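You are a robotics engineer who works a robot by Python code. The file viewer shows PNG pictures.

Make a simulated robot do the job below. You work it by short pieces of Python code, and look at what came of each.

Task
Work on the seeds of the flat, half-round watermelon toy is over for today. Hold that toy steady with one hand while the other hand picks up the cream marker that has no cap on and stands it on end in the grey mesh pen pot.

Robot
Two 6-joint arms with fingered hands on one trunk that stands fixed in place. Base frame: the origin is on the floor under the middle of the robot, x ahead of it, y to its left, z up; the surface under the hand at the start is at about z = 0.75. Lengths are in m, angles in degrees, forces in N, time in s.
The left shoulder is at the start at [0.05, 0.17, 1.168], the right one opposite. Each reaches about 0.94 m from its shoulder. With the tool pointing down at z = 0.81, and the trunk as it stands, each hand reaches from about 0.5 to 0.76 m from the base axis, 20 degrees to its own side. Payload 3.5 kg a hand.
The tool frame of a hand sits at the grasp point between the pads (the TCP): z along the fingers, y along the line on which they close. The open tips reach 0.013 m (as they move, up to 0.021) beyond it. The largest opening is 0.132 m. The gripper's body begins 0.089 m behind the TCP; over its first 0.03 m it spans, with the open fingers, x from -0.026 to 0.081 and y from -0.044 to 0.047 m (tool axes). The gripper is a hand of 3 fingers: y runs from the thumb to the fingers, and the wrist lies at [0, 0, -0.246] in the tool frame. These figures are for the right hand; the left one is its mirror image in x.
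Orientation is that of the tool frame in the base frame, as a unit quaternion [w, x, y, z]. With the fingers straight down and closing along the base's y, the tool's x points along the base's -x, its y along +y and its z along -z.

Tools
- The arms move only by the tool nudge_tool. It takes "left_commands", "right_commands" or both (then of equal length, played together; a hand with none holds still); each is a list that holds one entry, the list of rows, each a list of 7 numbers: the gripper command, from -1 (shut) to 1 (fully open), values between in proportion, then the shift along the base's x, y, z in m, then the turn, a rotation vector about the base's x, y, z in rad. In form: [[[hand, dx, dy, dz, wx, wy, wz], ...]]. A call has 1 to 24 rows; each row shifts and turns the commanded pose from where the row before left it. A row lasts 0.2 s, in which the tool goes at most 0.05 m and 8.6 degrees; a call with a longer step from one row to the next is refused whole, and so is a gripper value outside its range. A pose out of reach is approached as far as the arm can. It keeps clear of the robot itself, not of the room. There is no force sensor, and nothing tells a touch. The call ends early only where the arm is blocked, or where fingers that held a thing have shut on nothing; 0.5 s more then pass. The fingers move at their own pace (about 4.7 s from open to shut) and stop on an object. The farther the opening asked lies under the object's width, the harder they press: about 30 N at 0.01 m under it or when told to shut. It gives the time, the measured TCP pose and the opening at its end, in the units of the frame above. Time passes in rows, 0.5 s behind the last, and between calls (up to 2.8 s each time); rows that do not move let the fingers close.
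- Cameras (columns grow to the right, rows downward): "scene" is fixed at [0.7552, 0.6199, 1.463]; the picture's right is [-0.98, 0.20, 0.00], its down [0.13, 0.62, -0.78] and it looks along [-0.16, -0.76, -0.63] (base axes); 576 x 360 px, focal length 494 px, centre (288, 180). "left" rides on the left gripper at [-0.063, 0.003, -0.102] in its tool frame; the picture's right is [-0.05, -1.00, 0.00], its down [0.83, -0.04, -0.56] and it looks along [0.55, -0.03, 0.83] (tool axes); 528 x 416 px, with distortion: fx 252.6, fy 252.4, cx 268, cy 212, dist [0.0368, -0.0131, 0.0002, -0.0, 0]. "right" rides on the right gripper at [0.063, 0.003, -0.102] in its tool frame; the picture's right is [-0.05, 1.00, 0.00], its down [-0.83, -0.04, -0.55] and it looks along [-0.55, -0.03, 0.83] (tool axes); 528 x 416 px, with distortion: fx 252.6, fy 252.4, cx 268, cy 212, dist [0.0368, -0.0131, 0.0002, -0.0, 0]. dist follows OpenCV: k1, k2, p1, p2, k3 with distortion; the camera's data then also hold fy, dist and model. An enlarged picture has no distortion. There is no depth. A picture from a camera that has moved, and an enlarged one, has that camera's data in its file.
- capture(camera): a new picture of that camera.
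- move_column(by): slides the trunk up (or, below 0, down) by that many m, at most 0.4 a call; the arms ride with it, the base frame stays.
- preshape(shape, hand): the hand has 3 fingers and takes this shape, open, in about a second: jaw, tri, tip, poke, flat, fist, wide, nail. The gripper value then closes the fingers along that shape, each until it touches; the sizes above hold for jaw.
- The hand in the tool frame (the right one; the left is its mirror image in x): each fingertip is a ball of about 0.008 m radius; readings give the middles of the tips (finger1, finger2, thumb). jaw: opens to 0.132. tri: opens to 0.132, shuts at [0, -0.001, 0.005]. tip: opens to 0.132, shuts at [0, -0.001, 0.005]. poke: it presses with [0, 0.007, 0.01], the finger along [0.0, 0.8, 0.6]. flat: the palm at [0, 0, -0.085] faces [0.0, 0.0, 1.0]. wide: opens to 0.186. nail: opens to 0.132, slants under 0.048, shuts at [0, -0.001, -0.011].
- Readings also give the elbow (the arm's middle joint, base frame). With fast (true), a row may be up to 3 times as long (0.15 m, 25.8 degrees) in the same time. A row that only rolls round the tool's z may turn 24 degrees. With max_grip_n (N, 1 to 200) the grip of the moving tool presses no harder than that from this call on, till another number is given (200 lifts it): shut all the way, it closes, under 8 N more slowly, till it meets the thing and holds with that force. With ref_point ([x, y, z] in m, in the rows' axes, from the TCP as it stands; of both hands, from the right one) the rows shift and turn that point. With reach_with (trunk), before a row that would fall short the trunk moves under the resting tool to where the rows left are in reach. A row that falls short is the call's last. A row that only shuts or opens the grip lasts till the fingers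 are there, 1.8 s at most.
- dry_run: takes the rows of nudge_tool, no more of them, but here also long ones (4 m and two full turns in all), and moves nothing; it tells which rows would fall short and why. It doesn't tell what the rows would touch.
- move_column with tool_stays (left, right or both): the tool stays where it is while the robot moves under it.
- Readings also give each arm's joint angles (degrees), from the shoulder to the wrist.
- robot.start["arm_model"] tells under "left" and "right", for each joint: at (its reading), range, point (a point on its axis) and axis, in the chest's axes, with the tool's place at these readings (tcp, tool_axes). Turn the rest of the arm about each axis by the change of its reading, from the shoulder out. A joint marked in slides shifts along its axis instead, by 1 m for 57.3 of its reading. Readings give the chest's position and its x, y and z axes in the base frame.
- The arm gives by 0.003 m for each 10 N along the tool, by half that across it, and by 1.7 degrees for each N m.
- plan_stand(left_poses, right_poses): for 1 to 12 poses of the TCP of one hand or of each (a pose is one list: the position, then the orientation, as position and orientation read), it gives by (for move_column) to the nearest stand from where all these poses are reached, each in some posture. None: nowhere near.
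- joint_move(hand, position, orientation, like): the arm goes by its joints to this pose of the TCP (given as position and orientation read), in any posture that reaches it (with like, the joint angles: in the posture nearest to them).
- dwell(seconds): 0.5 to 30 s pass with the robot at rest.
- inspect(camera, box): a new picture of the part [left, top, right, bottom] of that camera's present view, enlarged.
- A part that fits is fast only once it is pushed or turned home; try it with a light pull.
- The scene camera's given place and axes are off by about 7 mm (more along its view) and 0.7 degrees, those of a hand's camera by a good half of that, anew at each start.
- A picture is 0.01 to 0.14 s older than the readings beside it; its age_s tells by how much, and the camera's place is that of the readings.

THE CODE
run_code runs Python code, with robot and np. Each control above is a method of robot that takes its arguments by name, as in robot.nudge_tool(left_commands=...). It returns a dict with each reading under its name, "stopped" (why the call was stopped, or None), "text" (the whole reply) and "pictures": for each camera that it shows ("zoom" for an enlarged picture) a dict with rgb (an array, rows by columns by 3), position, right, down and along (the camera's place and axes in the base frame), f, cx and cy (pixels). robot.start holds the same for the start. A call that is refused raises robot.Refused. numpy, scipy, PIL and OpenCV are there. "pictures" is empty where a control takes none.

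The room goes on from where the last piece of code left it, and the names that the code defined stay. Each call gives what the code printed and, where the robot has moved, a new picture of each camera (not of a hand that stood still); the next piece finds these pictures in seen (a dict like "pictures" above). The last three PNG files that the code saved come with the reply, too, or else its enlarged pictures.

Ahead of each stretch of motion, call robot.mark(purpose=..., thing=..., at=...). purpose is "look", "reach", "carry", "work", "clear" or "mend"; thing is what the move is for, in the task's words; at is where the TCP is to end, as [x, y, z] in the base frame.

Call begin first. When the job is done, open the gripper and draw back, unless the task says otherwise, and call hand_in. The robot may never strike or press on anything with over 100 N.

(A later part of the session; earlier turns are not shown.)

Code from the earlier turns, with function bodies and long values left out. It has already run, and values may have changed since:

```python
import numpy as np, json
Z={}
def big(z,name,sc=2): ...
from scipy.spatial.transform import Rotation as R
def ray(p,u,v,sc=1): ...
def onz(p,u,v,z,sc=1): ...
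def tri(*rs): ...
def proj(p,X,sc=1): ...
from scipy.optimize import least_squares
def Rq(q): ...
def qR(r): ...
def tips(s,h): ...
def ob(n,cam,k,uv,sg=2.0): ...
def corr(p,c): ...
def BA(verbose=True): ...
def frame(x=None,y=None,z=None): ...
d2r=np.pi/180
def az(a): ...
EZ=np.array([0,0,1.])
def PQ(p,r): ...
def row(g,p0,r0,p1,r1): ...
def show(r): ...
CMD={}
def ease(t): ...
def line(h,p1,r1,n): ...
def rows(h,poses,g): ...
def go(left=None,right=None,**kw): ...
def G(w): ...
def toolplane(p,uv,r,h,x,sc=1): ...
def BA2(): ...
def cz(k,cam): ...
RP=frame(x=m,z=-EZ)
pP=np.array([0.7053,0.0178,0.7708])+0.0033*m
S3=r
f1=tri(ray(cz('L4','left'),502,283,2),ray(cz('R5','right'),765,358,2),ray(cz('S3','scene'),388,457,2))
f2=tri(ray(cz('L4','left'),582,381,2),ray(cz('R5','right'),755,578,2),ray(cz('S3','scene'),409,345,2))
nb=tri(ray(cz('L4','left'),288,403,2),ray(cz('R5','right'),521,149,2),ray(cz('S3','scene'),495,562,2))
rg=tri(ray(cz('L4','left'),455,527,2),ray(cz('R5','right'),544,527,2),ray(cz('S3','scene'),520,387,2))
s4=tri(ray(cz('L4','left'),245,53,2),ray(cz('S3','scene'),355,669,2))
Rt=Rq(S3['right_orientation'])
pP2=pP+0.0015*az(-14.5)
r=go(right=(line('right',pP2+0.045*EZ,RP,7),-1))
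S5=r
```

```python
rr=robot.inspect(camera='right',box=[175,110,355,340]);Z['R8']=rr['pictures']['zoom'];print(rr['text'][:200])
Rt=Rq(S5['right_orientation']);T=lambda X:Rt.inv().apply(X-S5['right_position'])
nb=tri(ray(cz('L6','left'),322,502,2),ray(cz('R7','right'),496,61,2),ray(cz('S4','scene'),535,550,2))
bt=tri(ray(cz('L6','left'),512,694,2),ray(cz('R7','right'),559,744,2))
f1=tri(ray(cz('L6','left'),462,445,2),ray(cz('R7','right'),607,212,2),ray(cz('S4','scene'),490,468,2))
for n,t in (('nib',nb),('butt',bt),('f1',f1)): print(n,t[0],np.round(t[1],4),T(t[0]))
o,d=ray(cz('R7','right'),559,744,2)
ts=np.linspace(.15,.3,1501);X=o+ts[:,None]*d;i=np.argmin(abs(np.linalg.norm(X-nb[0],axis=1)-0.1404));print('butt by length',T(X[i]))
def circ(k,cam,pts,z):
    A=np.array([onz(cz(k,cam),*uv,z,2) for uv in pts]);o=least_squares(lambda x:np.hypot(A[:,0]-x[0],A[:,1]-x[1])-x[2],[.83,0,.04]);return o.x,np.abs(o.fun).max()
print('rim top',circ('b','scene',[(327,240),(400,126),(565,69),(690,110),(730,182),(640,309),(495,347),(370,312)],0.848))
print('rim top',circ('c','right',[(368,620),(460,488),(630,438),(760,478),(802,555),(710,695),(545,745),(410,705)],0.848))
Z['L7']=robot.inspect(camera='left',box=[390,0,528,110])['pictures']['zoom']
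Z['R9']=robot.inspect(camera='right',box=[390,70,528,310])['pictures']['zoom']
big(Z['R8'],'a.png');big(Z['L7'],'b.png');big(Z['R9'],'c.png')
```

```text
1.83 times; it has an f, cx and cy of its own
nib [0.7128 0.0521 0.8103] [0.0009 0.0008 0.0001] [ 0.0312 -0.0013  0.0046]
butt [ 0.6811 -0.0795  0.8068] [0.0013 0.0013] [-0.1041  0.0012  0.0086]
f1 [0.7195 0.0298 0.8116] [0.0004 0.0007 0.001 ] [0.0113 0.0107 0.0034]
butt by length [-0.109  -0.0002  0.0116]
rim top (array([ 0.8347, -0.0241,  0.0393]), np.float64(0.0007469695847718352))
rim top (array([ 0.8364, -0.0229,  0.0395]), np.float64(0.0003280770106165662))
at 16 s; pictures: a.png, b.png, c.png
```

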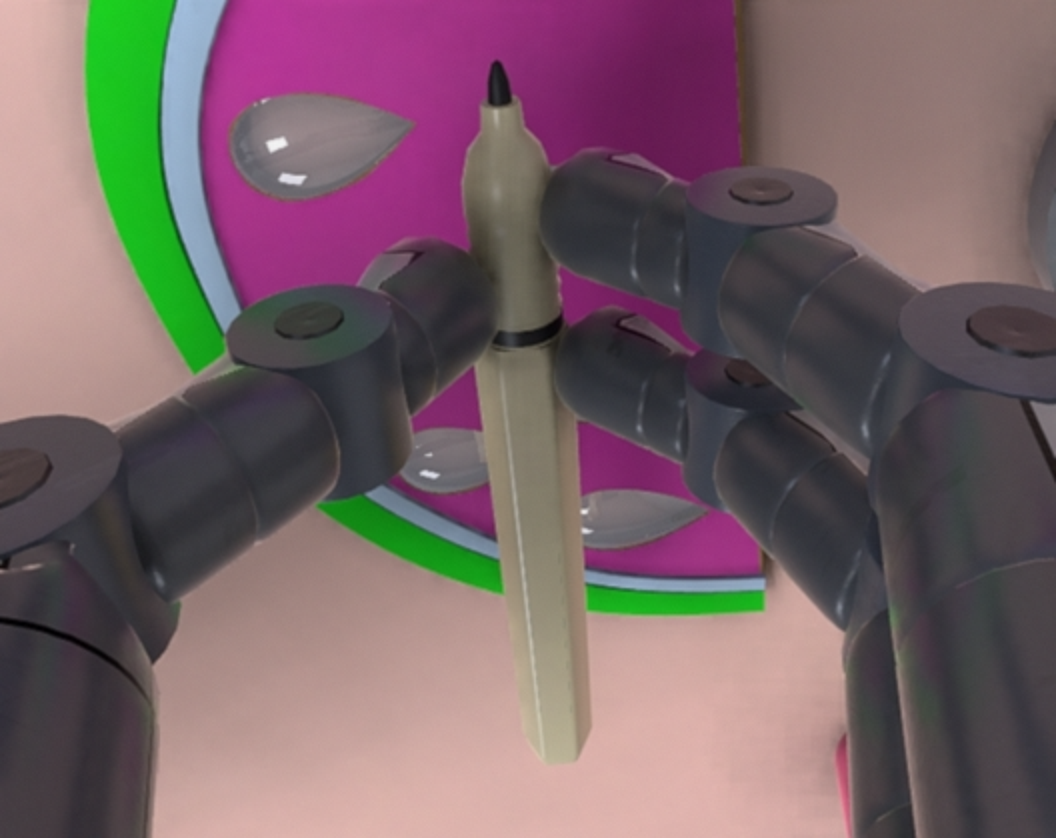

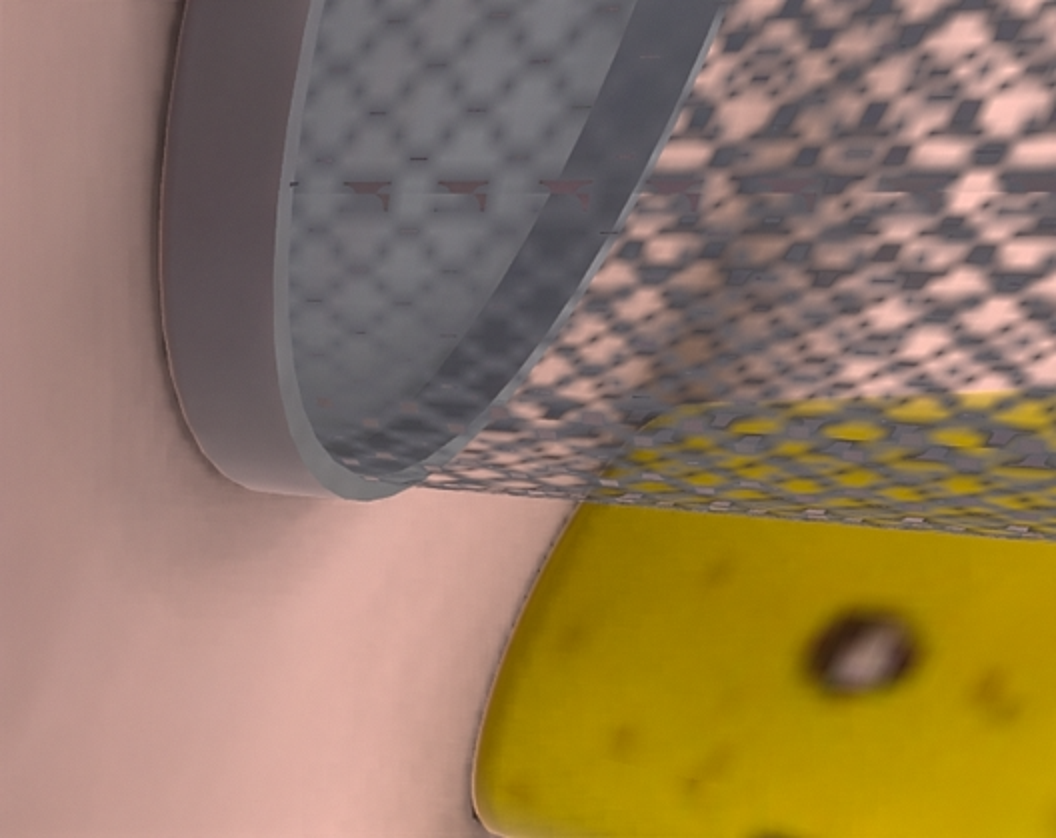

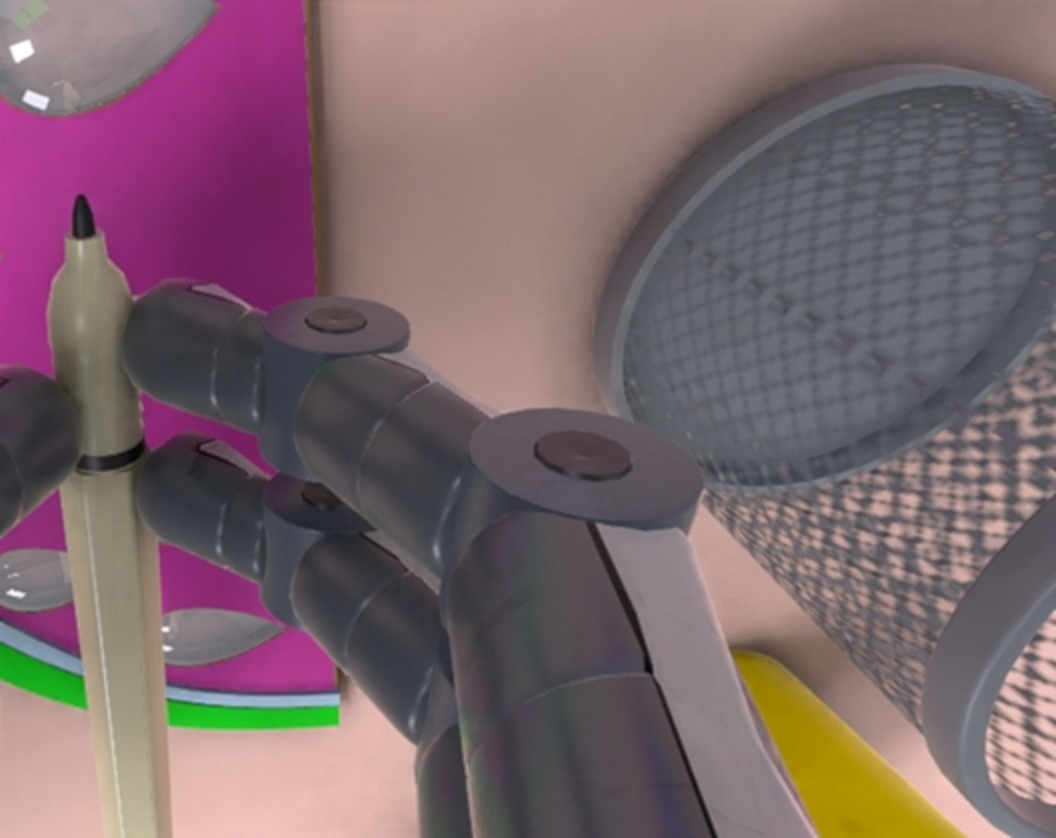

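```python
from scipy.optimize import minimize
POT=np.array([0.8355,-0.0232]);RIMZ=0.848;FLOOR=0.754
nibT=np.array([0.0312,-0.0013,0.0046]);buttT=np.array([-0.109,0,0.0116])
a_=np.linspace(0,2*np.pi,180,endpoint=False)
def rimpts(): return np.c_[POT[0]+0.0395*np.cos(a_),POT[1]+0.0395*np.sin(a_),np.full(180,RIMZ-0.002)]
def seg(Q,a,b):
    t=np.clip((Q-a)@(b-a)/((b-a)@(b-a)),0,1);return np.linalg.norm(Q-a-t[:,None]*(b-a),axis=1).min()
def cyl(Q,c,rad,hw):
    D=Q-c;u=np.abs(D[:,0])-hw;v=np.hypot(D[:,1],D[:,2])-rad
    return (np.hypot(np.maximum(u,0),np.maximum(v,0))+np.minimum(np.maximum(u,v),0)).min()
def clear(p,r,op):
    Q=r.inv().apply(rimpts()-p);out=[]
    for ch,hw in ((np.array([[-.012,.011+op,.005],[-.012,.028+op,-.012],[-.012,.041+.7*op,-.0435],[-.012,.03,-.089]]),.010),(np.array([[0,-.0125-op,.0035],[0,-.023-op,-.017],[0,-.044-.7*op,-.043],[0,-.028,-.089]]),.011)):
        out+=[seg(Q,ch[0],ch[1])-.0085,seg(Q,ch[1],ch[2])-.0095,seg(Q,ch[2],ch[3])-.011,cyl(Q,ch[1],.0085,hw),cyl(Q,ch[2],.0095,hw+.001)]
    D=np.abs(Q-[0,0,-.125])-[.028,.047,.04];out.append(np.linalg.norm(np.maximum(D,0),axis=1).min())
    return min(out)-0.002
def relpose(x,ph=20):
    be,ro,u,v,dz=x
    r=frame(x=EZ,z=az(ph));r=R.from_rotvec(az(ph+90)*be*d2r)*r*R.from_rotvec([0,0,-ro*d2r])
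    b=np.r_[POT,FLOOR]+az(ph)*u/1000+az(ph+90)*v/1000
    ax=r.apply(nibT-buttT);ax/=np.linalg.norm(ax);ln=np.arccos(ax[2])
    b[2]+=0.006*np.sin(ln)+dz/1000
    p=b-r.apply(buttT)
    h=ax[:2]/np.linalg.norm(ax[:2]);c=b[:2]-POT
    t=-(c@h)+np.sqrt(max((c@h)**2-c@c+0.0308**2,1e-9));fl=np.degrees(np.arctan(t/0.0925))
    return p,r,np.degrees(ln),fl
for dz in (0,2,4,6):
    best=None
    for x0 in ([15,5,0,0],[15,15,0,0],[10,10,5,5],[20,0,0,5]):
        o=minimize(lambda x:(lambda q:q[3]+0.5*(q[3]-q[2]))(relpose(np.r_[x,dz])),x0,method='SLSQP',bounds=[(8,30),(-20,20),(-25,25),(-25,25)],constraints=[dict(type='ineq',fun=lambda x:1000*min(clear(*relpose(np.r_[x,dz])[:2],op) for op in (0,.003,.006))-3),dict(type='ineq',fun=lambda x:(lambda q:q[3]-q[2]-2)(relpose(np.r_[x,dz])))])
        if o.success and (best is None or o.fun<best.fun): best=o
    if best is not None:
        q=relpose(np.r_[best.x,dz]);print(dz,best.x.round(1),q[0],q[2:],[round(clear(q[0],q[1],op),4) for op in (0,.006,.01)])
```

```text
0 [ 8.   5.6 10.5 10.1] [0.8416 0.0011 0.8639] (np.float64(7.982994905952903), np.float64(9.98299490595322)) [np.float64(0.0031), np.float64(0.003), np.float64(0.0029)]
2 [ 8.   3.1  9.7 15. ] [0.8409 0.001  0.8661] (np.float64(6.298458945417194), np.float64(8.298458945473818)) [np.float64(0.0032), np.float64(0.003), np.float64(0.0029)]
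4 [ 8.   0.8 11.1 18. ] [0.8427 0.0002 0.8681] (np.float64(5.3010595347841525), np.float64(7.301059540383087)) [np.float64(0.0033), np.float64(0.003), np.float64(0.0029)]
6 [ 8.  -0.5 16.5 12.7] [ 0.8504 -0.0053  0.8701] (np.float64(5.141793980686597), np.float64(7.1417939765941245)) [np.float64(0.0039), np.float64(0.0037), np.float64(0.0035)]
at 16 s; pictures: none, as the robot has not moved
```

```python
XR=[13,6.5,4,6,1]
pR,RR,ln,fl=relpose(XR,24);print(pR,ln,fl,[round(clear(pR,RR,op),4) for op in (0,.006,.01)])
pO=pR+0.113*EZ
p0,r0=CMD['right'];rv=(RR*r0.inv()).as_rotvec();n=20
path=[]
for i in range(1,n+1):
    t=i/n
    p=p0+(pO-p0)*np.array([ease((t-0.15)/0.85),ease((t-0.15)/0.85),ease(t/0.75)])
    path.append((p,R.from_rotvec(rv*ease(t))*r0))
mc=9
for p,r_ in path:
    b=p+r_.apply(buttT);w=p+r_.apply([0,0,-.246])-[.05,-.17,1.009]
    c=np.linalg.norm(rimpts()-b,axis=1).min();mc=min(mc,c)
    print(b.round(3),round(c,3),round(np.linalg.norm(w),3))
d=robot.dry_run(right_commands=rows('right',path,-1))['text'];print(d)
if 'every row is in reach' in d and mc>0.022:
    robot.mark(purpose='carry',thing='cream marker with no cap, to the grey mesh pen pot',at=list(map(float,pR)))
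    r=go(right=(path,-1));S6=r
    Z['R10']=robot.inspect(camera='right',box=[150,110,380,385])['pictures']['zoom']
    Z['S5']=robot.inspect(camera='scene',box=[105,150,225,295])['pictures']['zoom']
    Z['R11']=robot.inspect(camera='right',box=[215,290,345,400])['pictures']['zoom']
    big(Z['R10'],'a.png');big(Z['S5'],'b.png');big(Z['R11'],'c.png')
```

```text
[0.8436 0.0005 0.8644] 12.297093248283444 14.527267289359074 [np.float64(0.0052), np.float64(0.0053), np.float64(0.0057)]
[ 0.68  -0.085  0.805] 0.134 0.685
[ 0.679 -0.084  0.808] 0.134 0.68
[ 0.677 -0.083  0.812] 0.134 0.672
[ 0.677 -0.081  0.818] 0.133 0.662
[ 0.678 -0.079  0.825] 0.13 0.652
[ 0.682 -0.077  0.833] 0.124 0.641
[ 0.688 -0.073  0.841] 0.117 0.63
[ 0.696 -0.069  0.849] 0.107 0.62
[ 0.707 -0.064  0.856] 0.096 0.61
[ 0.72  -0.059  0.863] 0.083 0.601
[ 0.735 -0.053  0.869] 0.069 0.593
[ 0.75  -0.046  0.873] 0.056 0.586
[ 0.767 -0.04   0.876] 0.043 0.581
[ 0.783 -0.034  0.876] 0.034 0.578
[ 0.797 -0.029  0.875] 0.029 0.576
[ 0.811 -0.024  0.872] 0.03 0.576
[ 0.822 -0.021  0.871] 0.036 0.577
[ 0.83  -0.018  0.87 ] 0.04 0.578
[ 0.835 -0.017  0.869] 0.04 0.579
[ 0.837 -0.016  0.869] 0.04 0.58
every row is in reach
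right fingertips at the last pose, as now bent (base frame): [[0.854, -0.004, 0.989], [0.85, -0.01, 0.966], [0.841, 0.013, 0.975]]
stopped stopped in row 19 (right hand): the held thing left the tool; the commanded pose is now the measured one t 20.9 chest [0.0015, -0.0003, 1.0088]
left [0.6962, 0.093, 0.7697] [0.057, -0.162, 0.929, -0.328] open 0.0 q [6.6, 85.5, 0.0, 10.2, 38.7, -78.2, 97.5]
   tips [[-0.012, 0.0012, 0.0039], [0.012, 0.0005, 0.0038], [-0.0005, -0.0066, 0.002]] base [[0.708, 0.0956, 0.7659], [0.6856, 0.0871, 0.7664], [0.6988, 0.0872, 0.7723]]
   err [0.0002 0.0025 0.0034] [ 0.1   0.06 -0.22]
right [0.8377, 0.0005, 0.977] [-0.094, 0.762, 0.218, 0.602] open 0.0001 q [-7.2, 93.2, 0.0, 9.0, 43.3, -25.1, 37.7]
   tips [[0.0117, 0.0031, 0.0046], [-0.012, 0.0032, 0.0044], [-0.0007, -0.0051, 0.0038]] base [[0.8452, 0.0022, 0.9874], [0.8408, -0.0032, 0.9647], [0.8386, 0.0064, 0.9747]]
   err [-0.0059  0.     -0.0004] [-1.31  1.49  0.98]
at 21 s; pictures: scene, right, a.png, b.png, c.png
```

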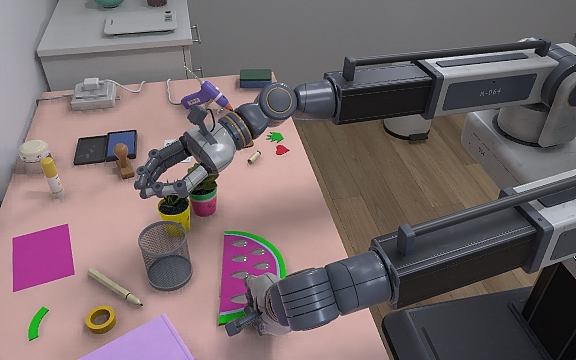

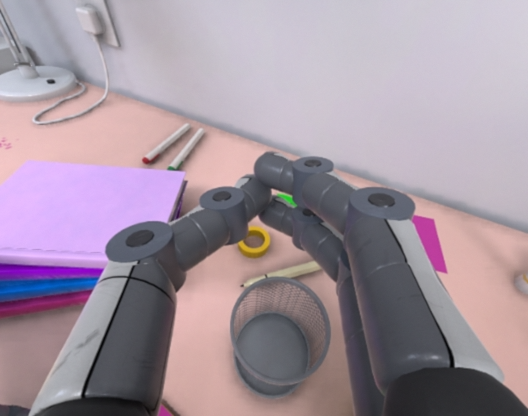

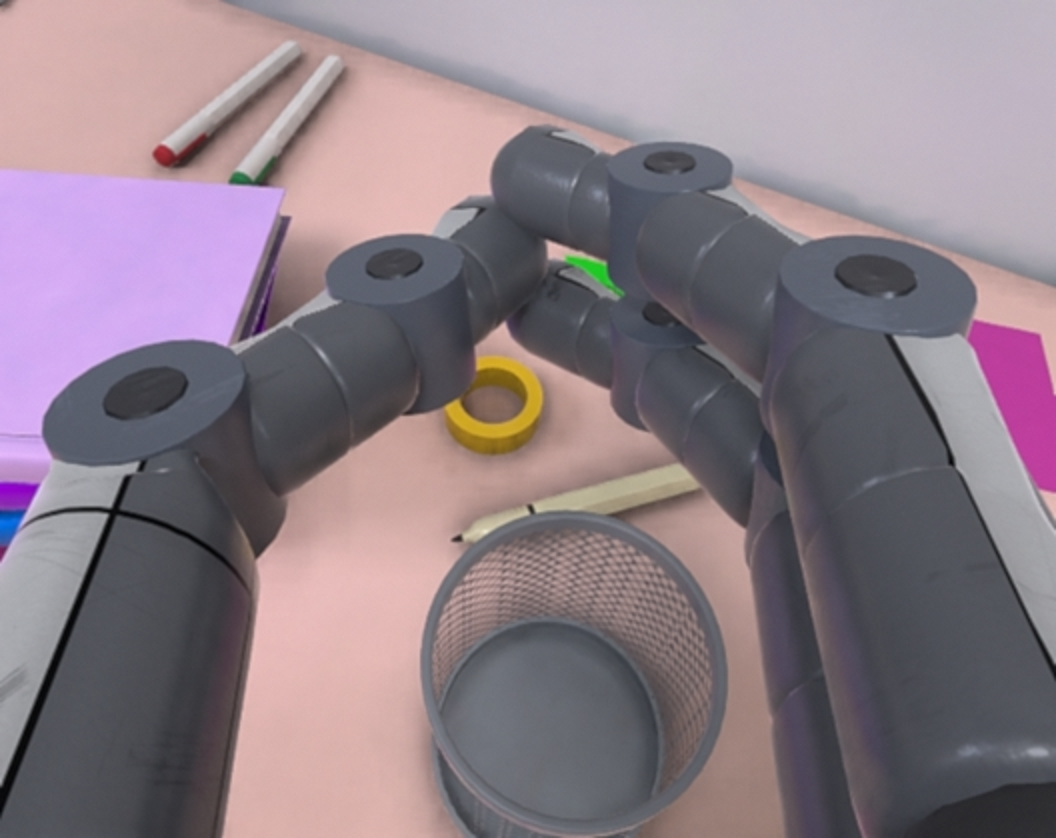

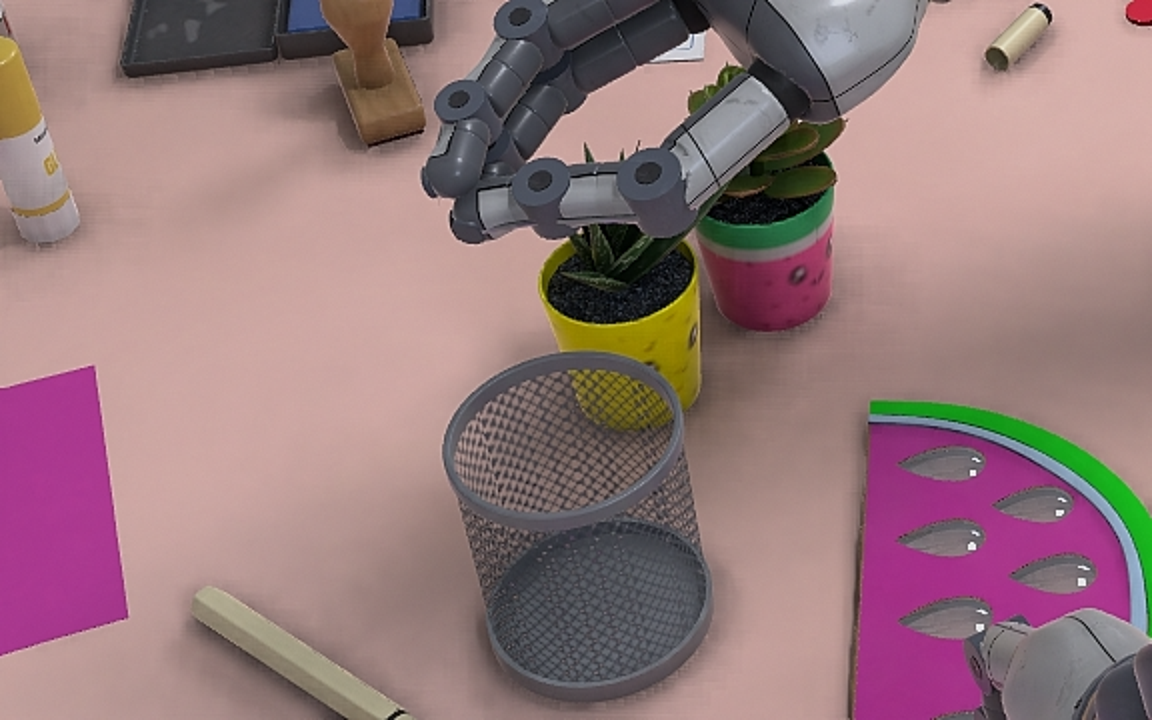

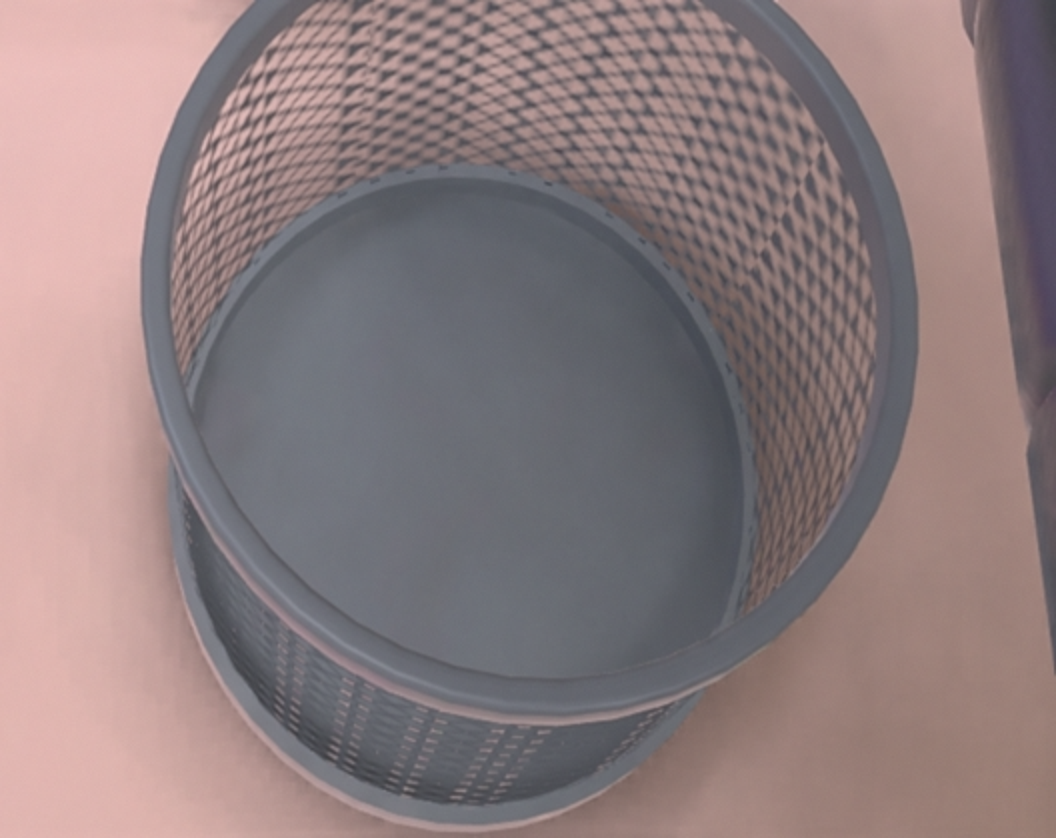

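```python
seen6=dict(seen)
CMD['right']=(np.array(S6['right_position']),Rq(S6['right_orientation']))
Z['S6']=robot.inspect(camera='scene',box=[70,250,180,340])['pictures']['zoom']
Z['R12']=robot.inspect(camera='right',box=[225,215,345,305])['pictures']['zoom']
Z['R13']=robot.inspect(camera='right',box=[0,140,230,340])['pictures']['zoom']
Z['b2']=robot.inspect(camera='scene',box=[120,213,216,297])['pictures']['zoom']
Z['o2']=robot.inspect(camera='scene',box=[0,215,130,345])['pictures']['zoom']
Z['Lf']=robot.capture(camera='left')['pictures']['left']
big(Z['S6'],'a.png');big(Z['R12'],'b.png');big(Z['R13'],'c.png')
```

```text
at 24 s; pictures: a.png, b.png, c.png
```

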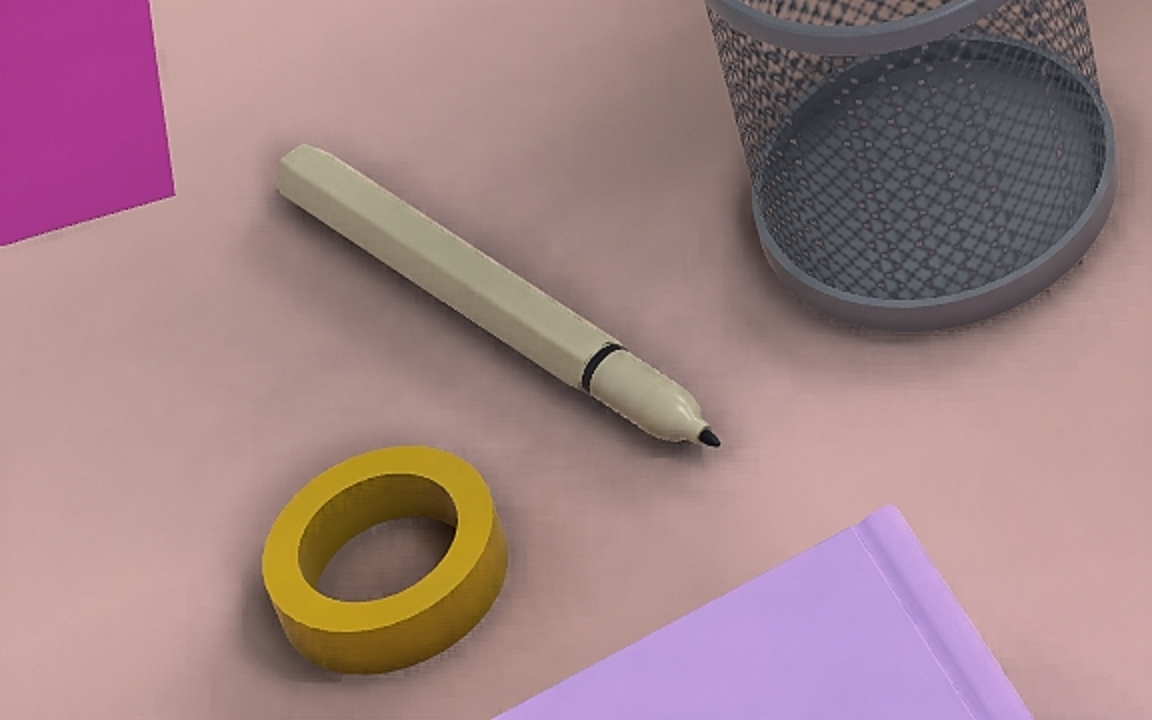

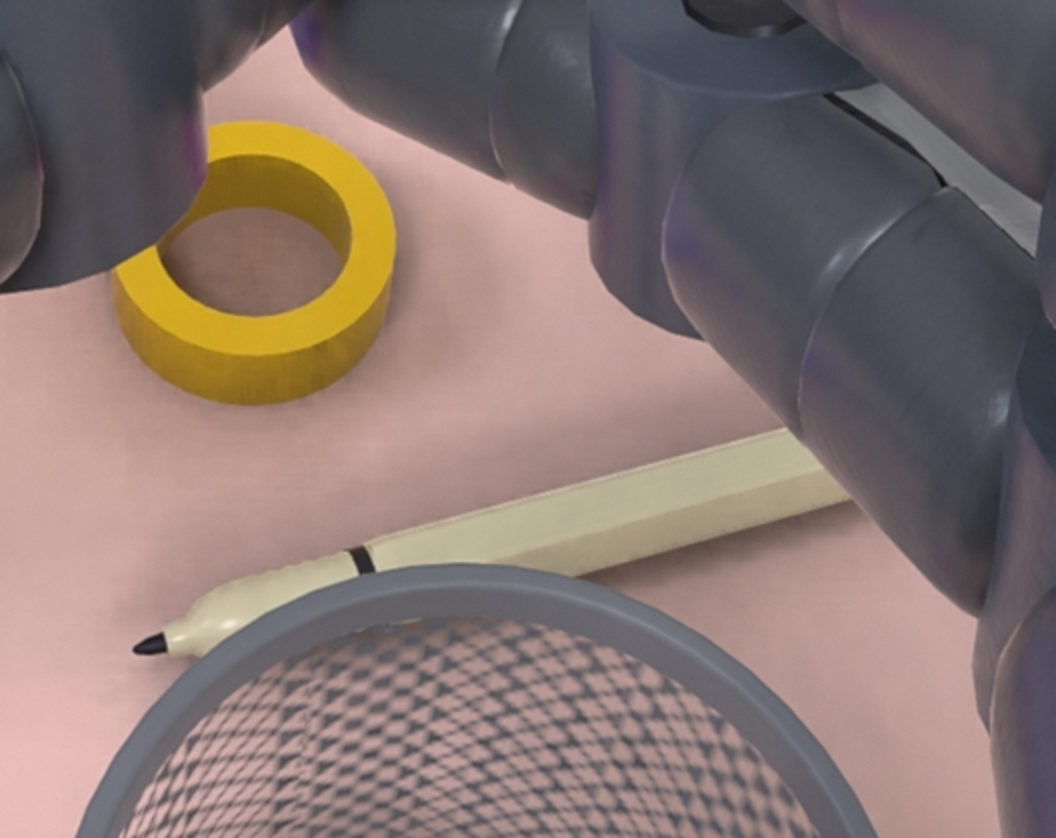

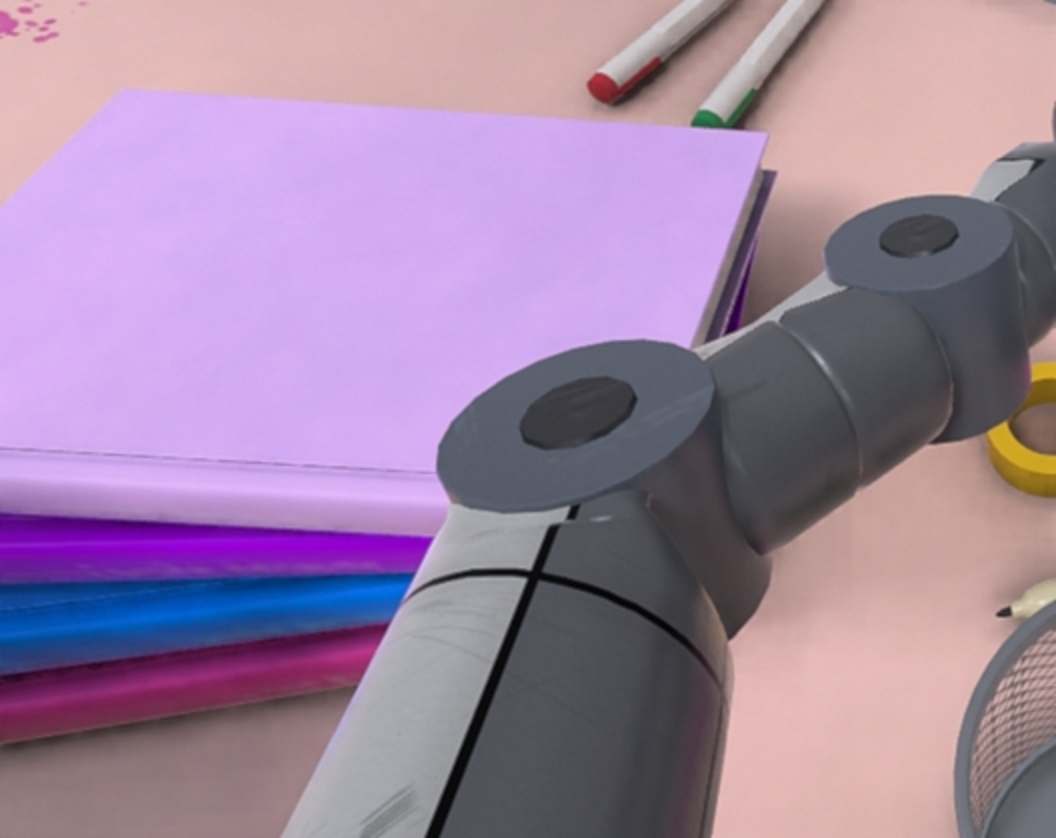

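```python
big(Z['b2'],'a.png');big(Z['o2'],'b.png');big(Z['Lf'],'c.png')
```

```text
at 24 s; pictures: a.png, b.png, c.png
```

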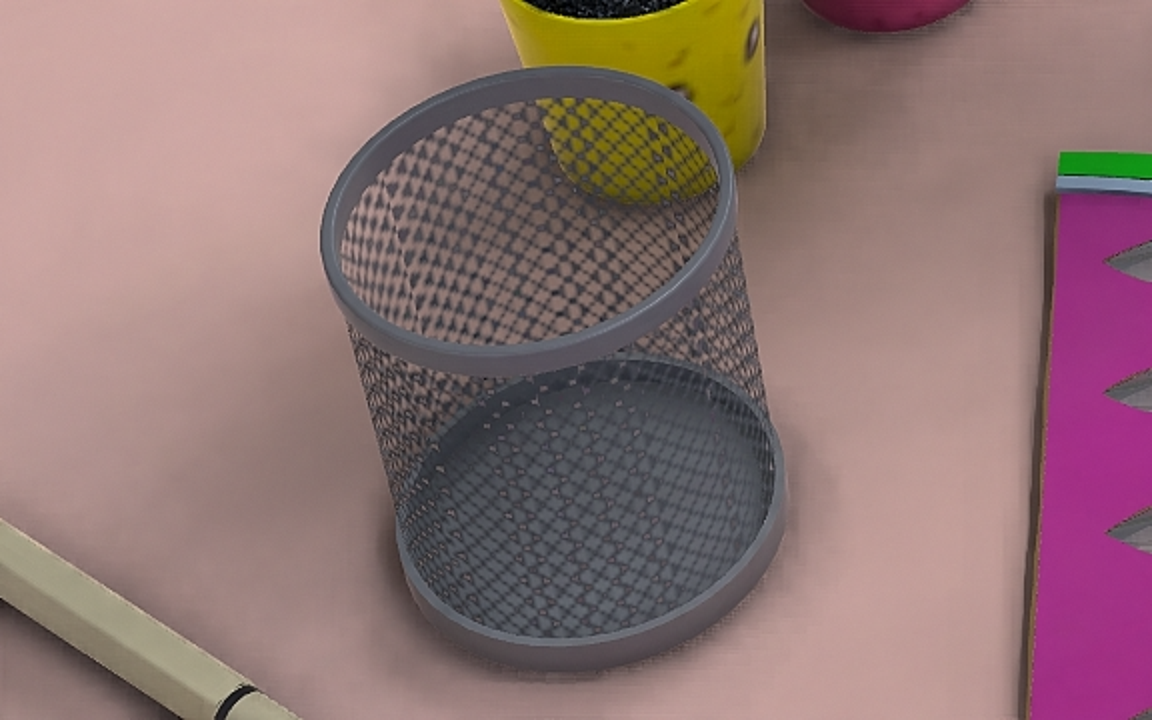

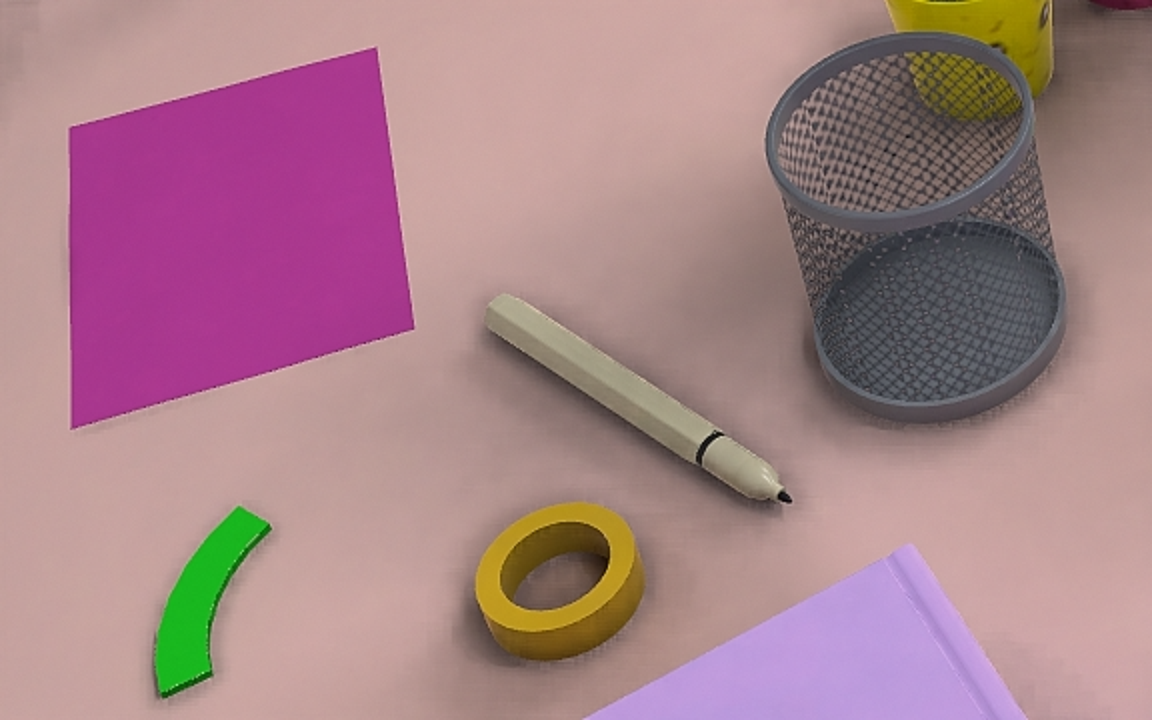

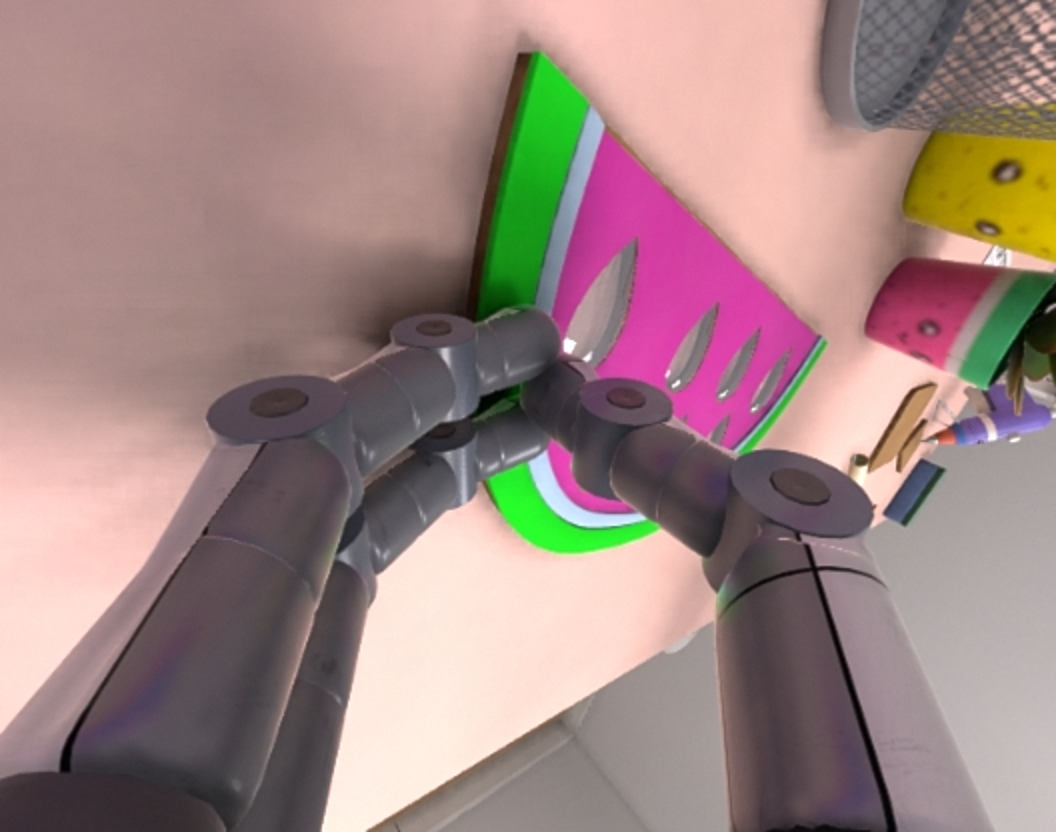

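```python
nb=tri(ray(cz('S6','scene'),721,445,2),ray(cz('R12','right'),132,651,2));print('nib',nb)
ZT=0.752
for z in (0.7585,):
    NIB=onz(cz('S6','scene'),721,445,z,2);BUT=onz(cz('S6','scene'),291,164,z,2);RG=onz(cz('S6','scene'),605,371,z,2)
    print(NIB,RG,BUT,np.linalg.norm(NIB-BUT),np.degrees(np.arctan2(*(BUT-NIB)[1::-1])))
    print(onz(cz('R12','right'),132,651,z,2),onz(cz('R12','right'),800,470,z,2))
print('tape top',tri(ray(cz('S6','scene'),378,538,2),ray(cz('R12','right'),254,236,2)))
print(circ('S6','scene',[(262,570),(340,462),(420,446),(494,505),(440,600),(340,632)],0.767))
print('pot',circ('R11','right',[(157,300),(200,100),(895,300),(820,560),(540,695),(290,590)],0.848),circ('b2','scene',[(327,241),(400,127),(565,70),(690,111),(730,183),(640,310),(495,348),(370,313)],0.848))
for z in (0.80,0.81,0.82):
    print(z,'book scene',[onz(cz('S6','scene'),*uv,z,2)[:2] for uv in [(893,504),(853,527),(495,718),(1030,718)]],'right',[onz(cz('R13','right'),*uv,z,2)[:2] for uv in [(769,133),(695,345),(435,471),(0,448),(122,90)]])
print('pink book base',[onz(cz('R13','right'),*uv,0.755,2)[:2] for uv in [(0,742),(355,684)]])
for h,sy in (('right',-.17),('left',.17)):
    for n,X in (('nib',NIB),('ring',RG),('butt',BUT)):
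        D=np.hypot(X[0]-.051,X[1]-sy);print(h,n,D,np.degrees(np.arcsin(min(1,(D-.699)/.251))),np.degrees(np.arctan2(X[1]-sy,X[0]-.051)))
print(S6['text'])
```

```text
nib (array([0.8811, 0.0442, 0.7573]), [0.0011472890504962768, 0.0011472890504965131])
[0.8821 0.0446 0.7585] [0.9073 0.0194 0.7585] [ 0.9805 -0.0559  0.7585] 0.1406964600551204 -45.62045317491559
[0.8795 0.044  0.7585] [ 0.9534 -0.0327  0.7585]
tape top (array([0.9491, 0.0604, 0.765 ]), [0.001234096817840224, 0.0012340968178399065])
(array([0.9496, 0.0609, 0.0231]), np.float64(0.0001369153170380083))
pot (array([ 0.8317, -0.0225,  0.0389]), np.float64(0.00010635897531786898)) (array([ 0.8347, -0.0238,  0.0393]), np.float64(0.0007514906703893903))
0.8 book scene [array([0.8404, 0.0998]), array([0.8482, 0.1038]), array([0.915 , 0.1342]), array([0.8156, 0.1547])] right [array([0.9878, 0.202 ]), array([0.8964, 0.1589]), array([0.8282, 0.1901]), array([0.7802, 0.2941]), array([0.8911, 0.4115])]
0.81 book scene [array([0.839 , 0.1076]), array([0.8467, 0.1115]), array([0.9125, 0.1414]), array([0.8146, 0.1616])] right [array([0.979 , 0.1931]), array([0.8911, 0.1517]), array([0.8255, 0.1817]), array([0.7794, 0.2817]), array([0.886 , 0.3947])]
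0.82 book scene [array([0.8376, 0.1154]), array([0.8452, 0.1192]), array([0.91  , 0.1487]), array([0.8136, 0.1686])] right [array([0.9703, 0.1843]), array([0.8858, 0.1445]), array([0.8228, 0.1733]), array([0.7785, 0.2694]), array([0.881 , 0.3778])]
pink book base [array([0.729, 0.258]), array([0.7808, 0.1918])]
right nib 0.8583241235309529 39.40199836582916 14.481523761221125
right ring 0.8769529709089391 45.15165918843908 12.469971214265595
right butt 0.93643285158378 71.07565059855385 6.997401680396183
left nib 0.8404556103277687 34.30292135084986 -8.578141779369181
left ring 0.869415120805724 42.761233461135625 -9.977852828695985
left butt 0.9565207143524853 90.0 -13.661721989656186
clock: 20.9
left_position: [0.6962, 0.093, 0.7697]
left_orientation: [0.057, -0.162, 0.929, -0.328]
left_opening: 0.0
left_shape: jaw
left_fingertips: [[-0.012, 0.0012, 0.0039], [0.012, 0.0005, 0.0038], [-0.0005, -0.0066, 0.002]]
left_joint angles: [6.6, 85.5, 0.0, 10.2, 38.7, -78.2, 97.5]
left_elbow: [0.5435, 0.2269, 0.9717]
right_position: [0.8377, 0.0005, 0.977]
right_orientation: [-0.094, 0.762, 0.218, 0.602]
right_opening: 0.0001
right_shape: jaw
right_fingertips: [[0.0117, 0.0031, 0.0046], [-0.012, 0.0032, 0.0044], [-0.0007, -0.0051, 0.0038]]
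right_joint angles: [-7.2, 93.2, 0.0, 9.0, 43.3, -25.1, 37.7]
right_elbow: [0.5241, -0.1097, 1.0376]
right joints allow a turn about the tool's z of: [130.0, -210.0]
trunk travel left (down, up): [-0.495, 0.215]
chest position: [0.0015, -0.0003, 1.0088]
chest axes: [[1.0, 0.0, -0.001], [0.0, 1.0, -0.0001], [0.001, 0.0001, 1.0]]
stopped in row 19 (right hand): the held thing left the tool; the commanded pose is now the measured one
at 24 s; pictures: none, as the robot has not moved
```

```python
th=39*d2r
RH=frame(y=np.cos(th)*az(222)-np.sin(th)*EZ,z=-np.sin(th)*az(222)-np.cos(th)*EZ)
pH=np.array([0.6605,-0.0645,0.7634])-RH.apply([0,0.003,0.0042])
p0,r0=CMD['right'];rv=(RH*r0.inv()).as_rotvec();print(np.degrees(np.linalg.norm(rv)))
n=24;path=[]
def ramp(t,a=0.25):
    t=float(np.clip(t,0,1));v=1/(1-a)
    return v*t*t/(2*a) if t<a else (1-v*(1-t)**2/(2*a) if t>1-a else v*(t-a/2))
for i in range(1,n+1):
    t=i/n
    p=p0+(pH-p0)*np.array([ease(t/0.75),ease(t/0.75),ease((t-0.05)/0.95)])
    path.append((p,R.from_rotvec(rv*ramp(t/0.75))*r0))
for p,r_ in path[1::2]: print(p.round(3),'cam',(p+r_.apply([.081,0,-.1])).round(3),'wrist',(p+r_.apply([0,0,-.246])).round(3))
d=robot.dry_run(right_commands=rows('right',path,-1))['text'];print(d)
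if 'every row is in reach' in d:
    robot.mark(purpose='mend',thing='watermelon toy: the right hand takes over holding it steady, so the left can fetch the fallen marker',at=list(map(float,pH)))
    r=go(right=(path,-1),max_grip_n=200);S7=r
    Z['R14']=robot.inspect(camera='right',box=[10,0,250,200])['pictures']['zoom']
    Z['L8']=robot.inspect(camera='left',box=[300,120,528,300])['pictures']['zoom']
    Z['S7']=robot.inspect(camera='scene',box=[200,205,320,290])['pictures']['zoom']
    big(Z['R14'],'a.png');big(Z['L8'],'b.png');big(Z['S7'],'c.png')
```

```text
93.80965836635319
[ 0.832 -0.001  0.976] cam [ 0.763 -0.026  1.082] wrist [ 0.617 -0.098  1.045]
[ 0.817 -0.007  0.969] cam [ 0.758 -0.037  1.08 ] wrist [ 0.604 -0.096  1.054]
[ 0.793 -0.016  0.955] cam [ 0.75  -0.056  1.069] wrist [ 0.588 -0.097  1.064]
[ 0.764 -0.026  0.935] cam [ 0.736 -0.078  1.049] wrist [ 0.572 -0.104  1.067]
[ 0.734 -0.038  0.909] cam [ 0.718 -0.103  1.019] wrist [ 0.558 -0.115  1.063]
[ 0.705 -0.048  0.881] cam [ 0.7   -0.127  0.983] wrist [ 0.548 -0.131  1.052]
[ 0.681 -0.057  0.853] cam [ 0.684 -0.149  0.943] wrist [ 0.546 -0.149  1.037]
[ 0.666 -0.063  0.826] cam [ 0.672 -0.162  0.907] wrist [ 0.546 -0.163  1.016]
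[ 0.66  -0.065  0.802] cam [ 0.668 -0.167  0.88 ] wrist [ 0.545 -0.168  0.993]
[ 0.66  -0.065  0.784] cam [ 0.668 -0.167  0.862] wrist [ 0.545 -0.168  0.975]
[ 0.66  -0.065  0.772] cam [ 0.668 -0.167  0.85 ] wrist [ 0.545 -0.168  0.964]
[ 0.66  -0.065  0.769] cam [ 0.668 -0.167  0.846] wrist [ 0.545 -0.168  0.96 ]
every row is in reach
right fingertips at the last pose, as now bent (base frame): [[0.67, -0.073, 0.763], [0.654, -0.055, 0.763], [0.666, -0.06, 0.769]]
stopped None t 31.4 chest [0.0011, -0.0004, 1.0089]
left [0.6958, 0.0933, 0.7699] [0.058, -0.162, 0.929, -0.328] open 0.0 q [6.7, 85.5, 0.0, 10.2, 38.7, -78.2, 97.4]
   tips [[-0.012, 0.0012, 0.0039], [0.0118, 0.0024, 0.0043], [-0.0003, -0.0071, 0.0032]] base [[0.7076, 0.0959, 0.7661], [0.685, 0.0885, 0.765], [0.6986, 0.0863, 0.7719]]
   err [-0.0002  0.0028  0.0036] [ 0.12 -0.05 -0.19]
right [0.6605, -0.0653, 0.7709] [-0.304, 0.862, -0.382, 0.134] open 0.0001 q [-0.2, 84.7, 0.0, 4.5, 29.9, -57.7, 127.9]
   tips [[0.0121, 0.0037, 0.0041], [-0.0117, 0.0035, 0.0046], [-0.0007, -0.0051, 0.0038]] base [[0.6684, -0.0745, 0.7654], [0.6527, -0.0565, 0.7651], [0.6647, -0.0605, 0.7711]]
   err [ 0.0002 -0.0006  0.0023] [-0.07  0.18  0.22]
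at 32 s; pictures: scene, right, a.png, b.png, c.png
```

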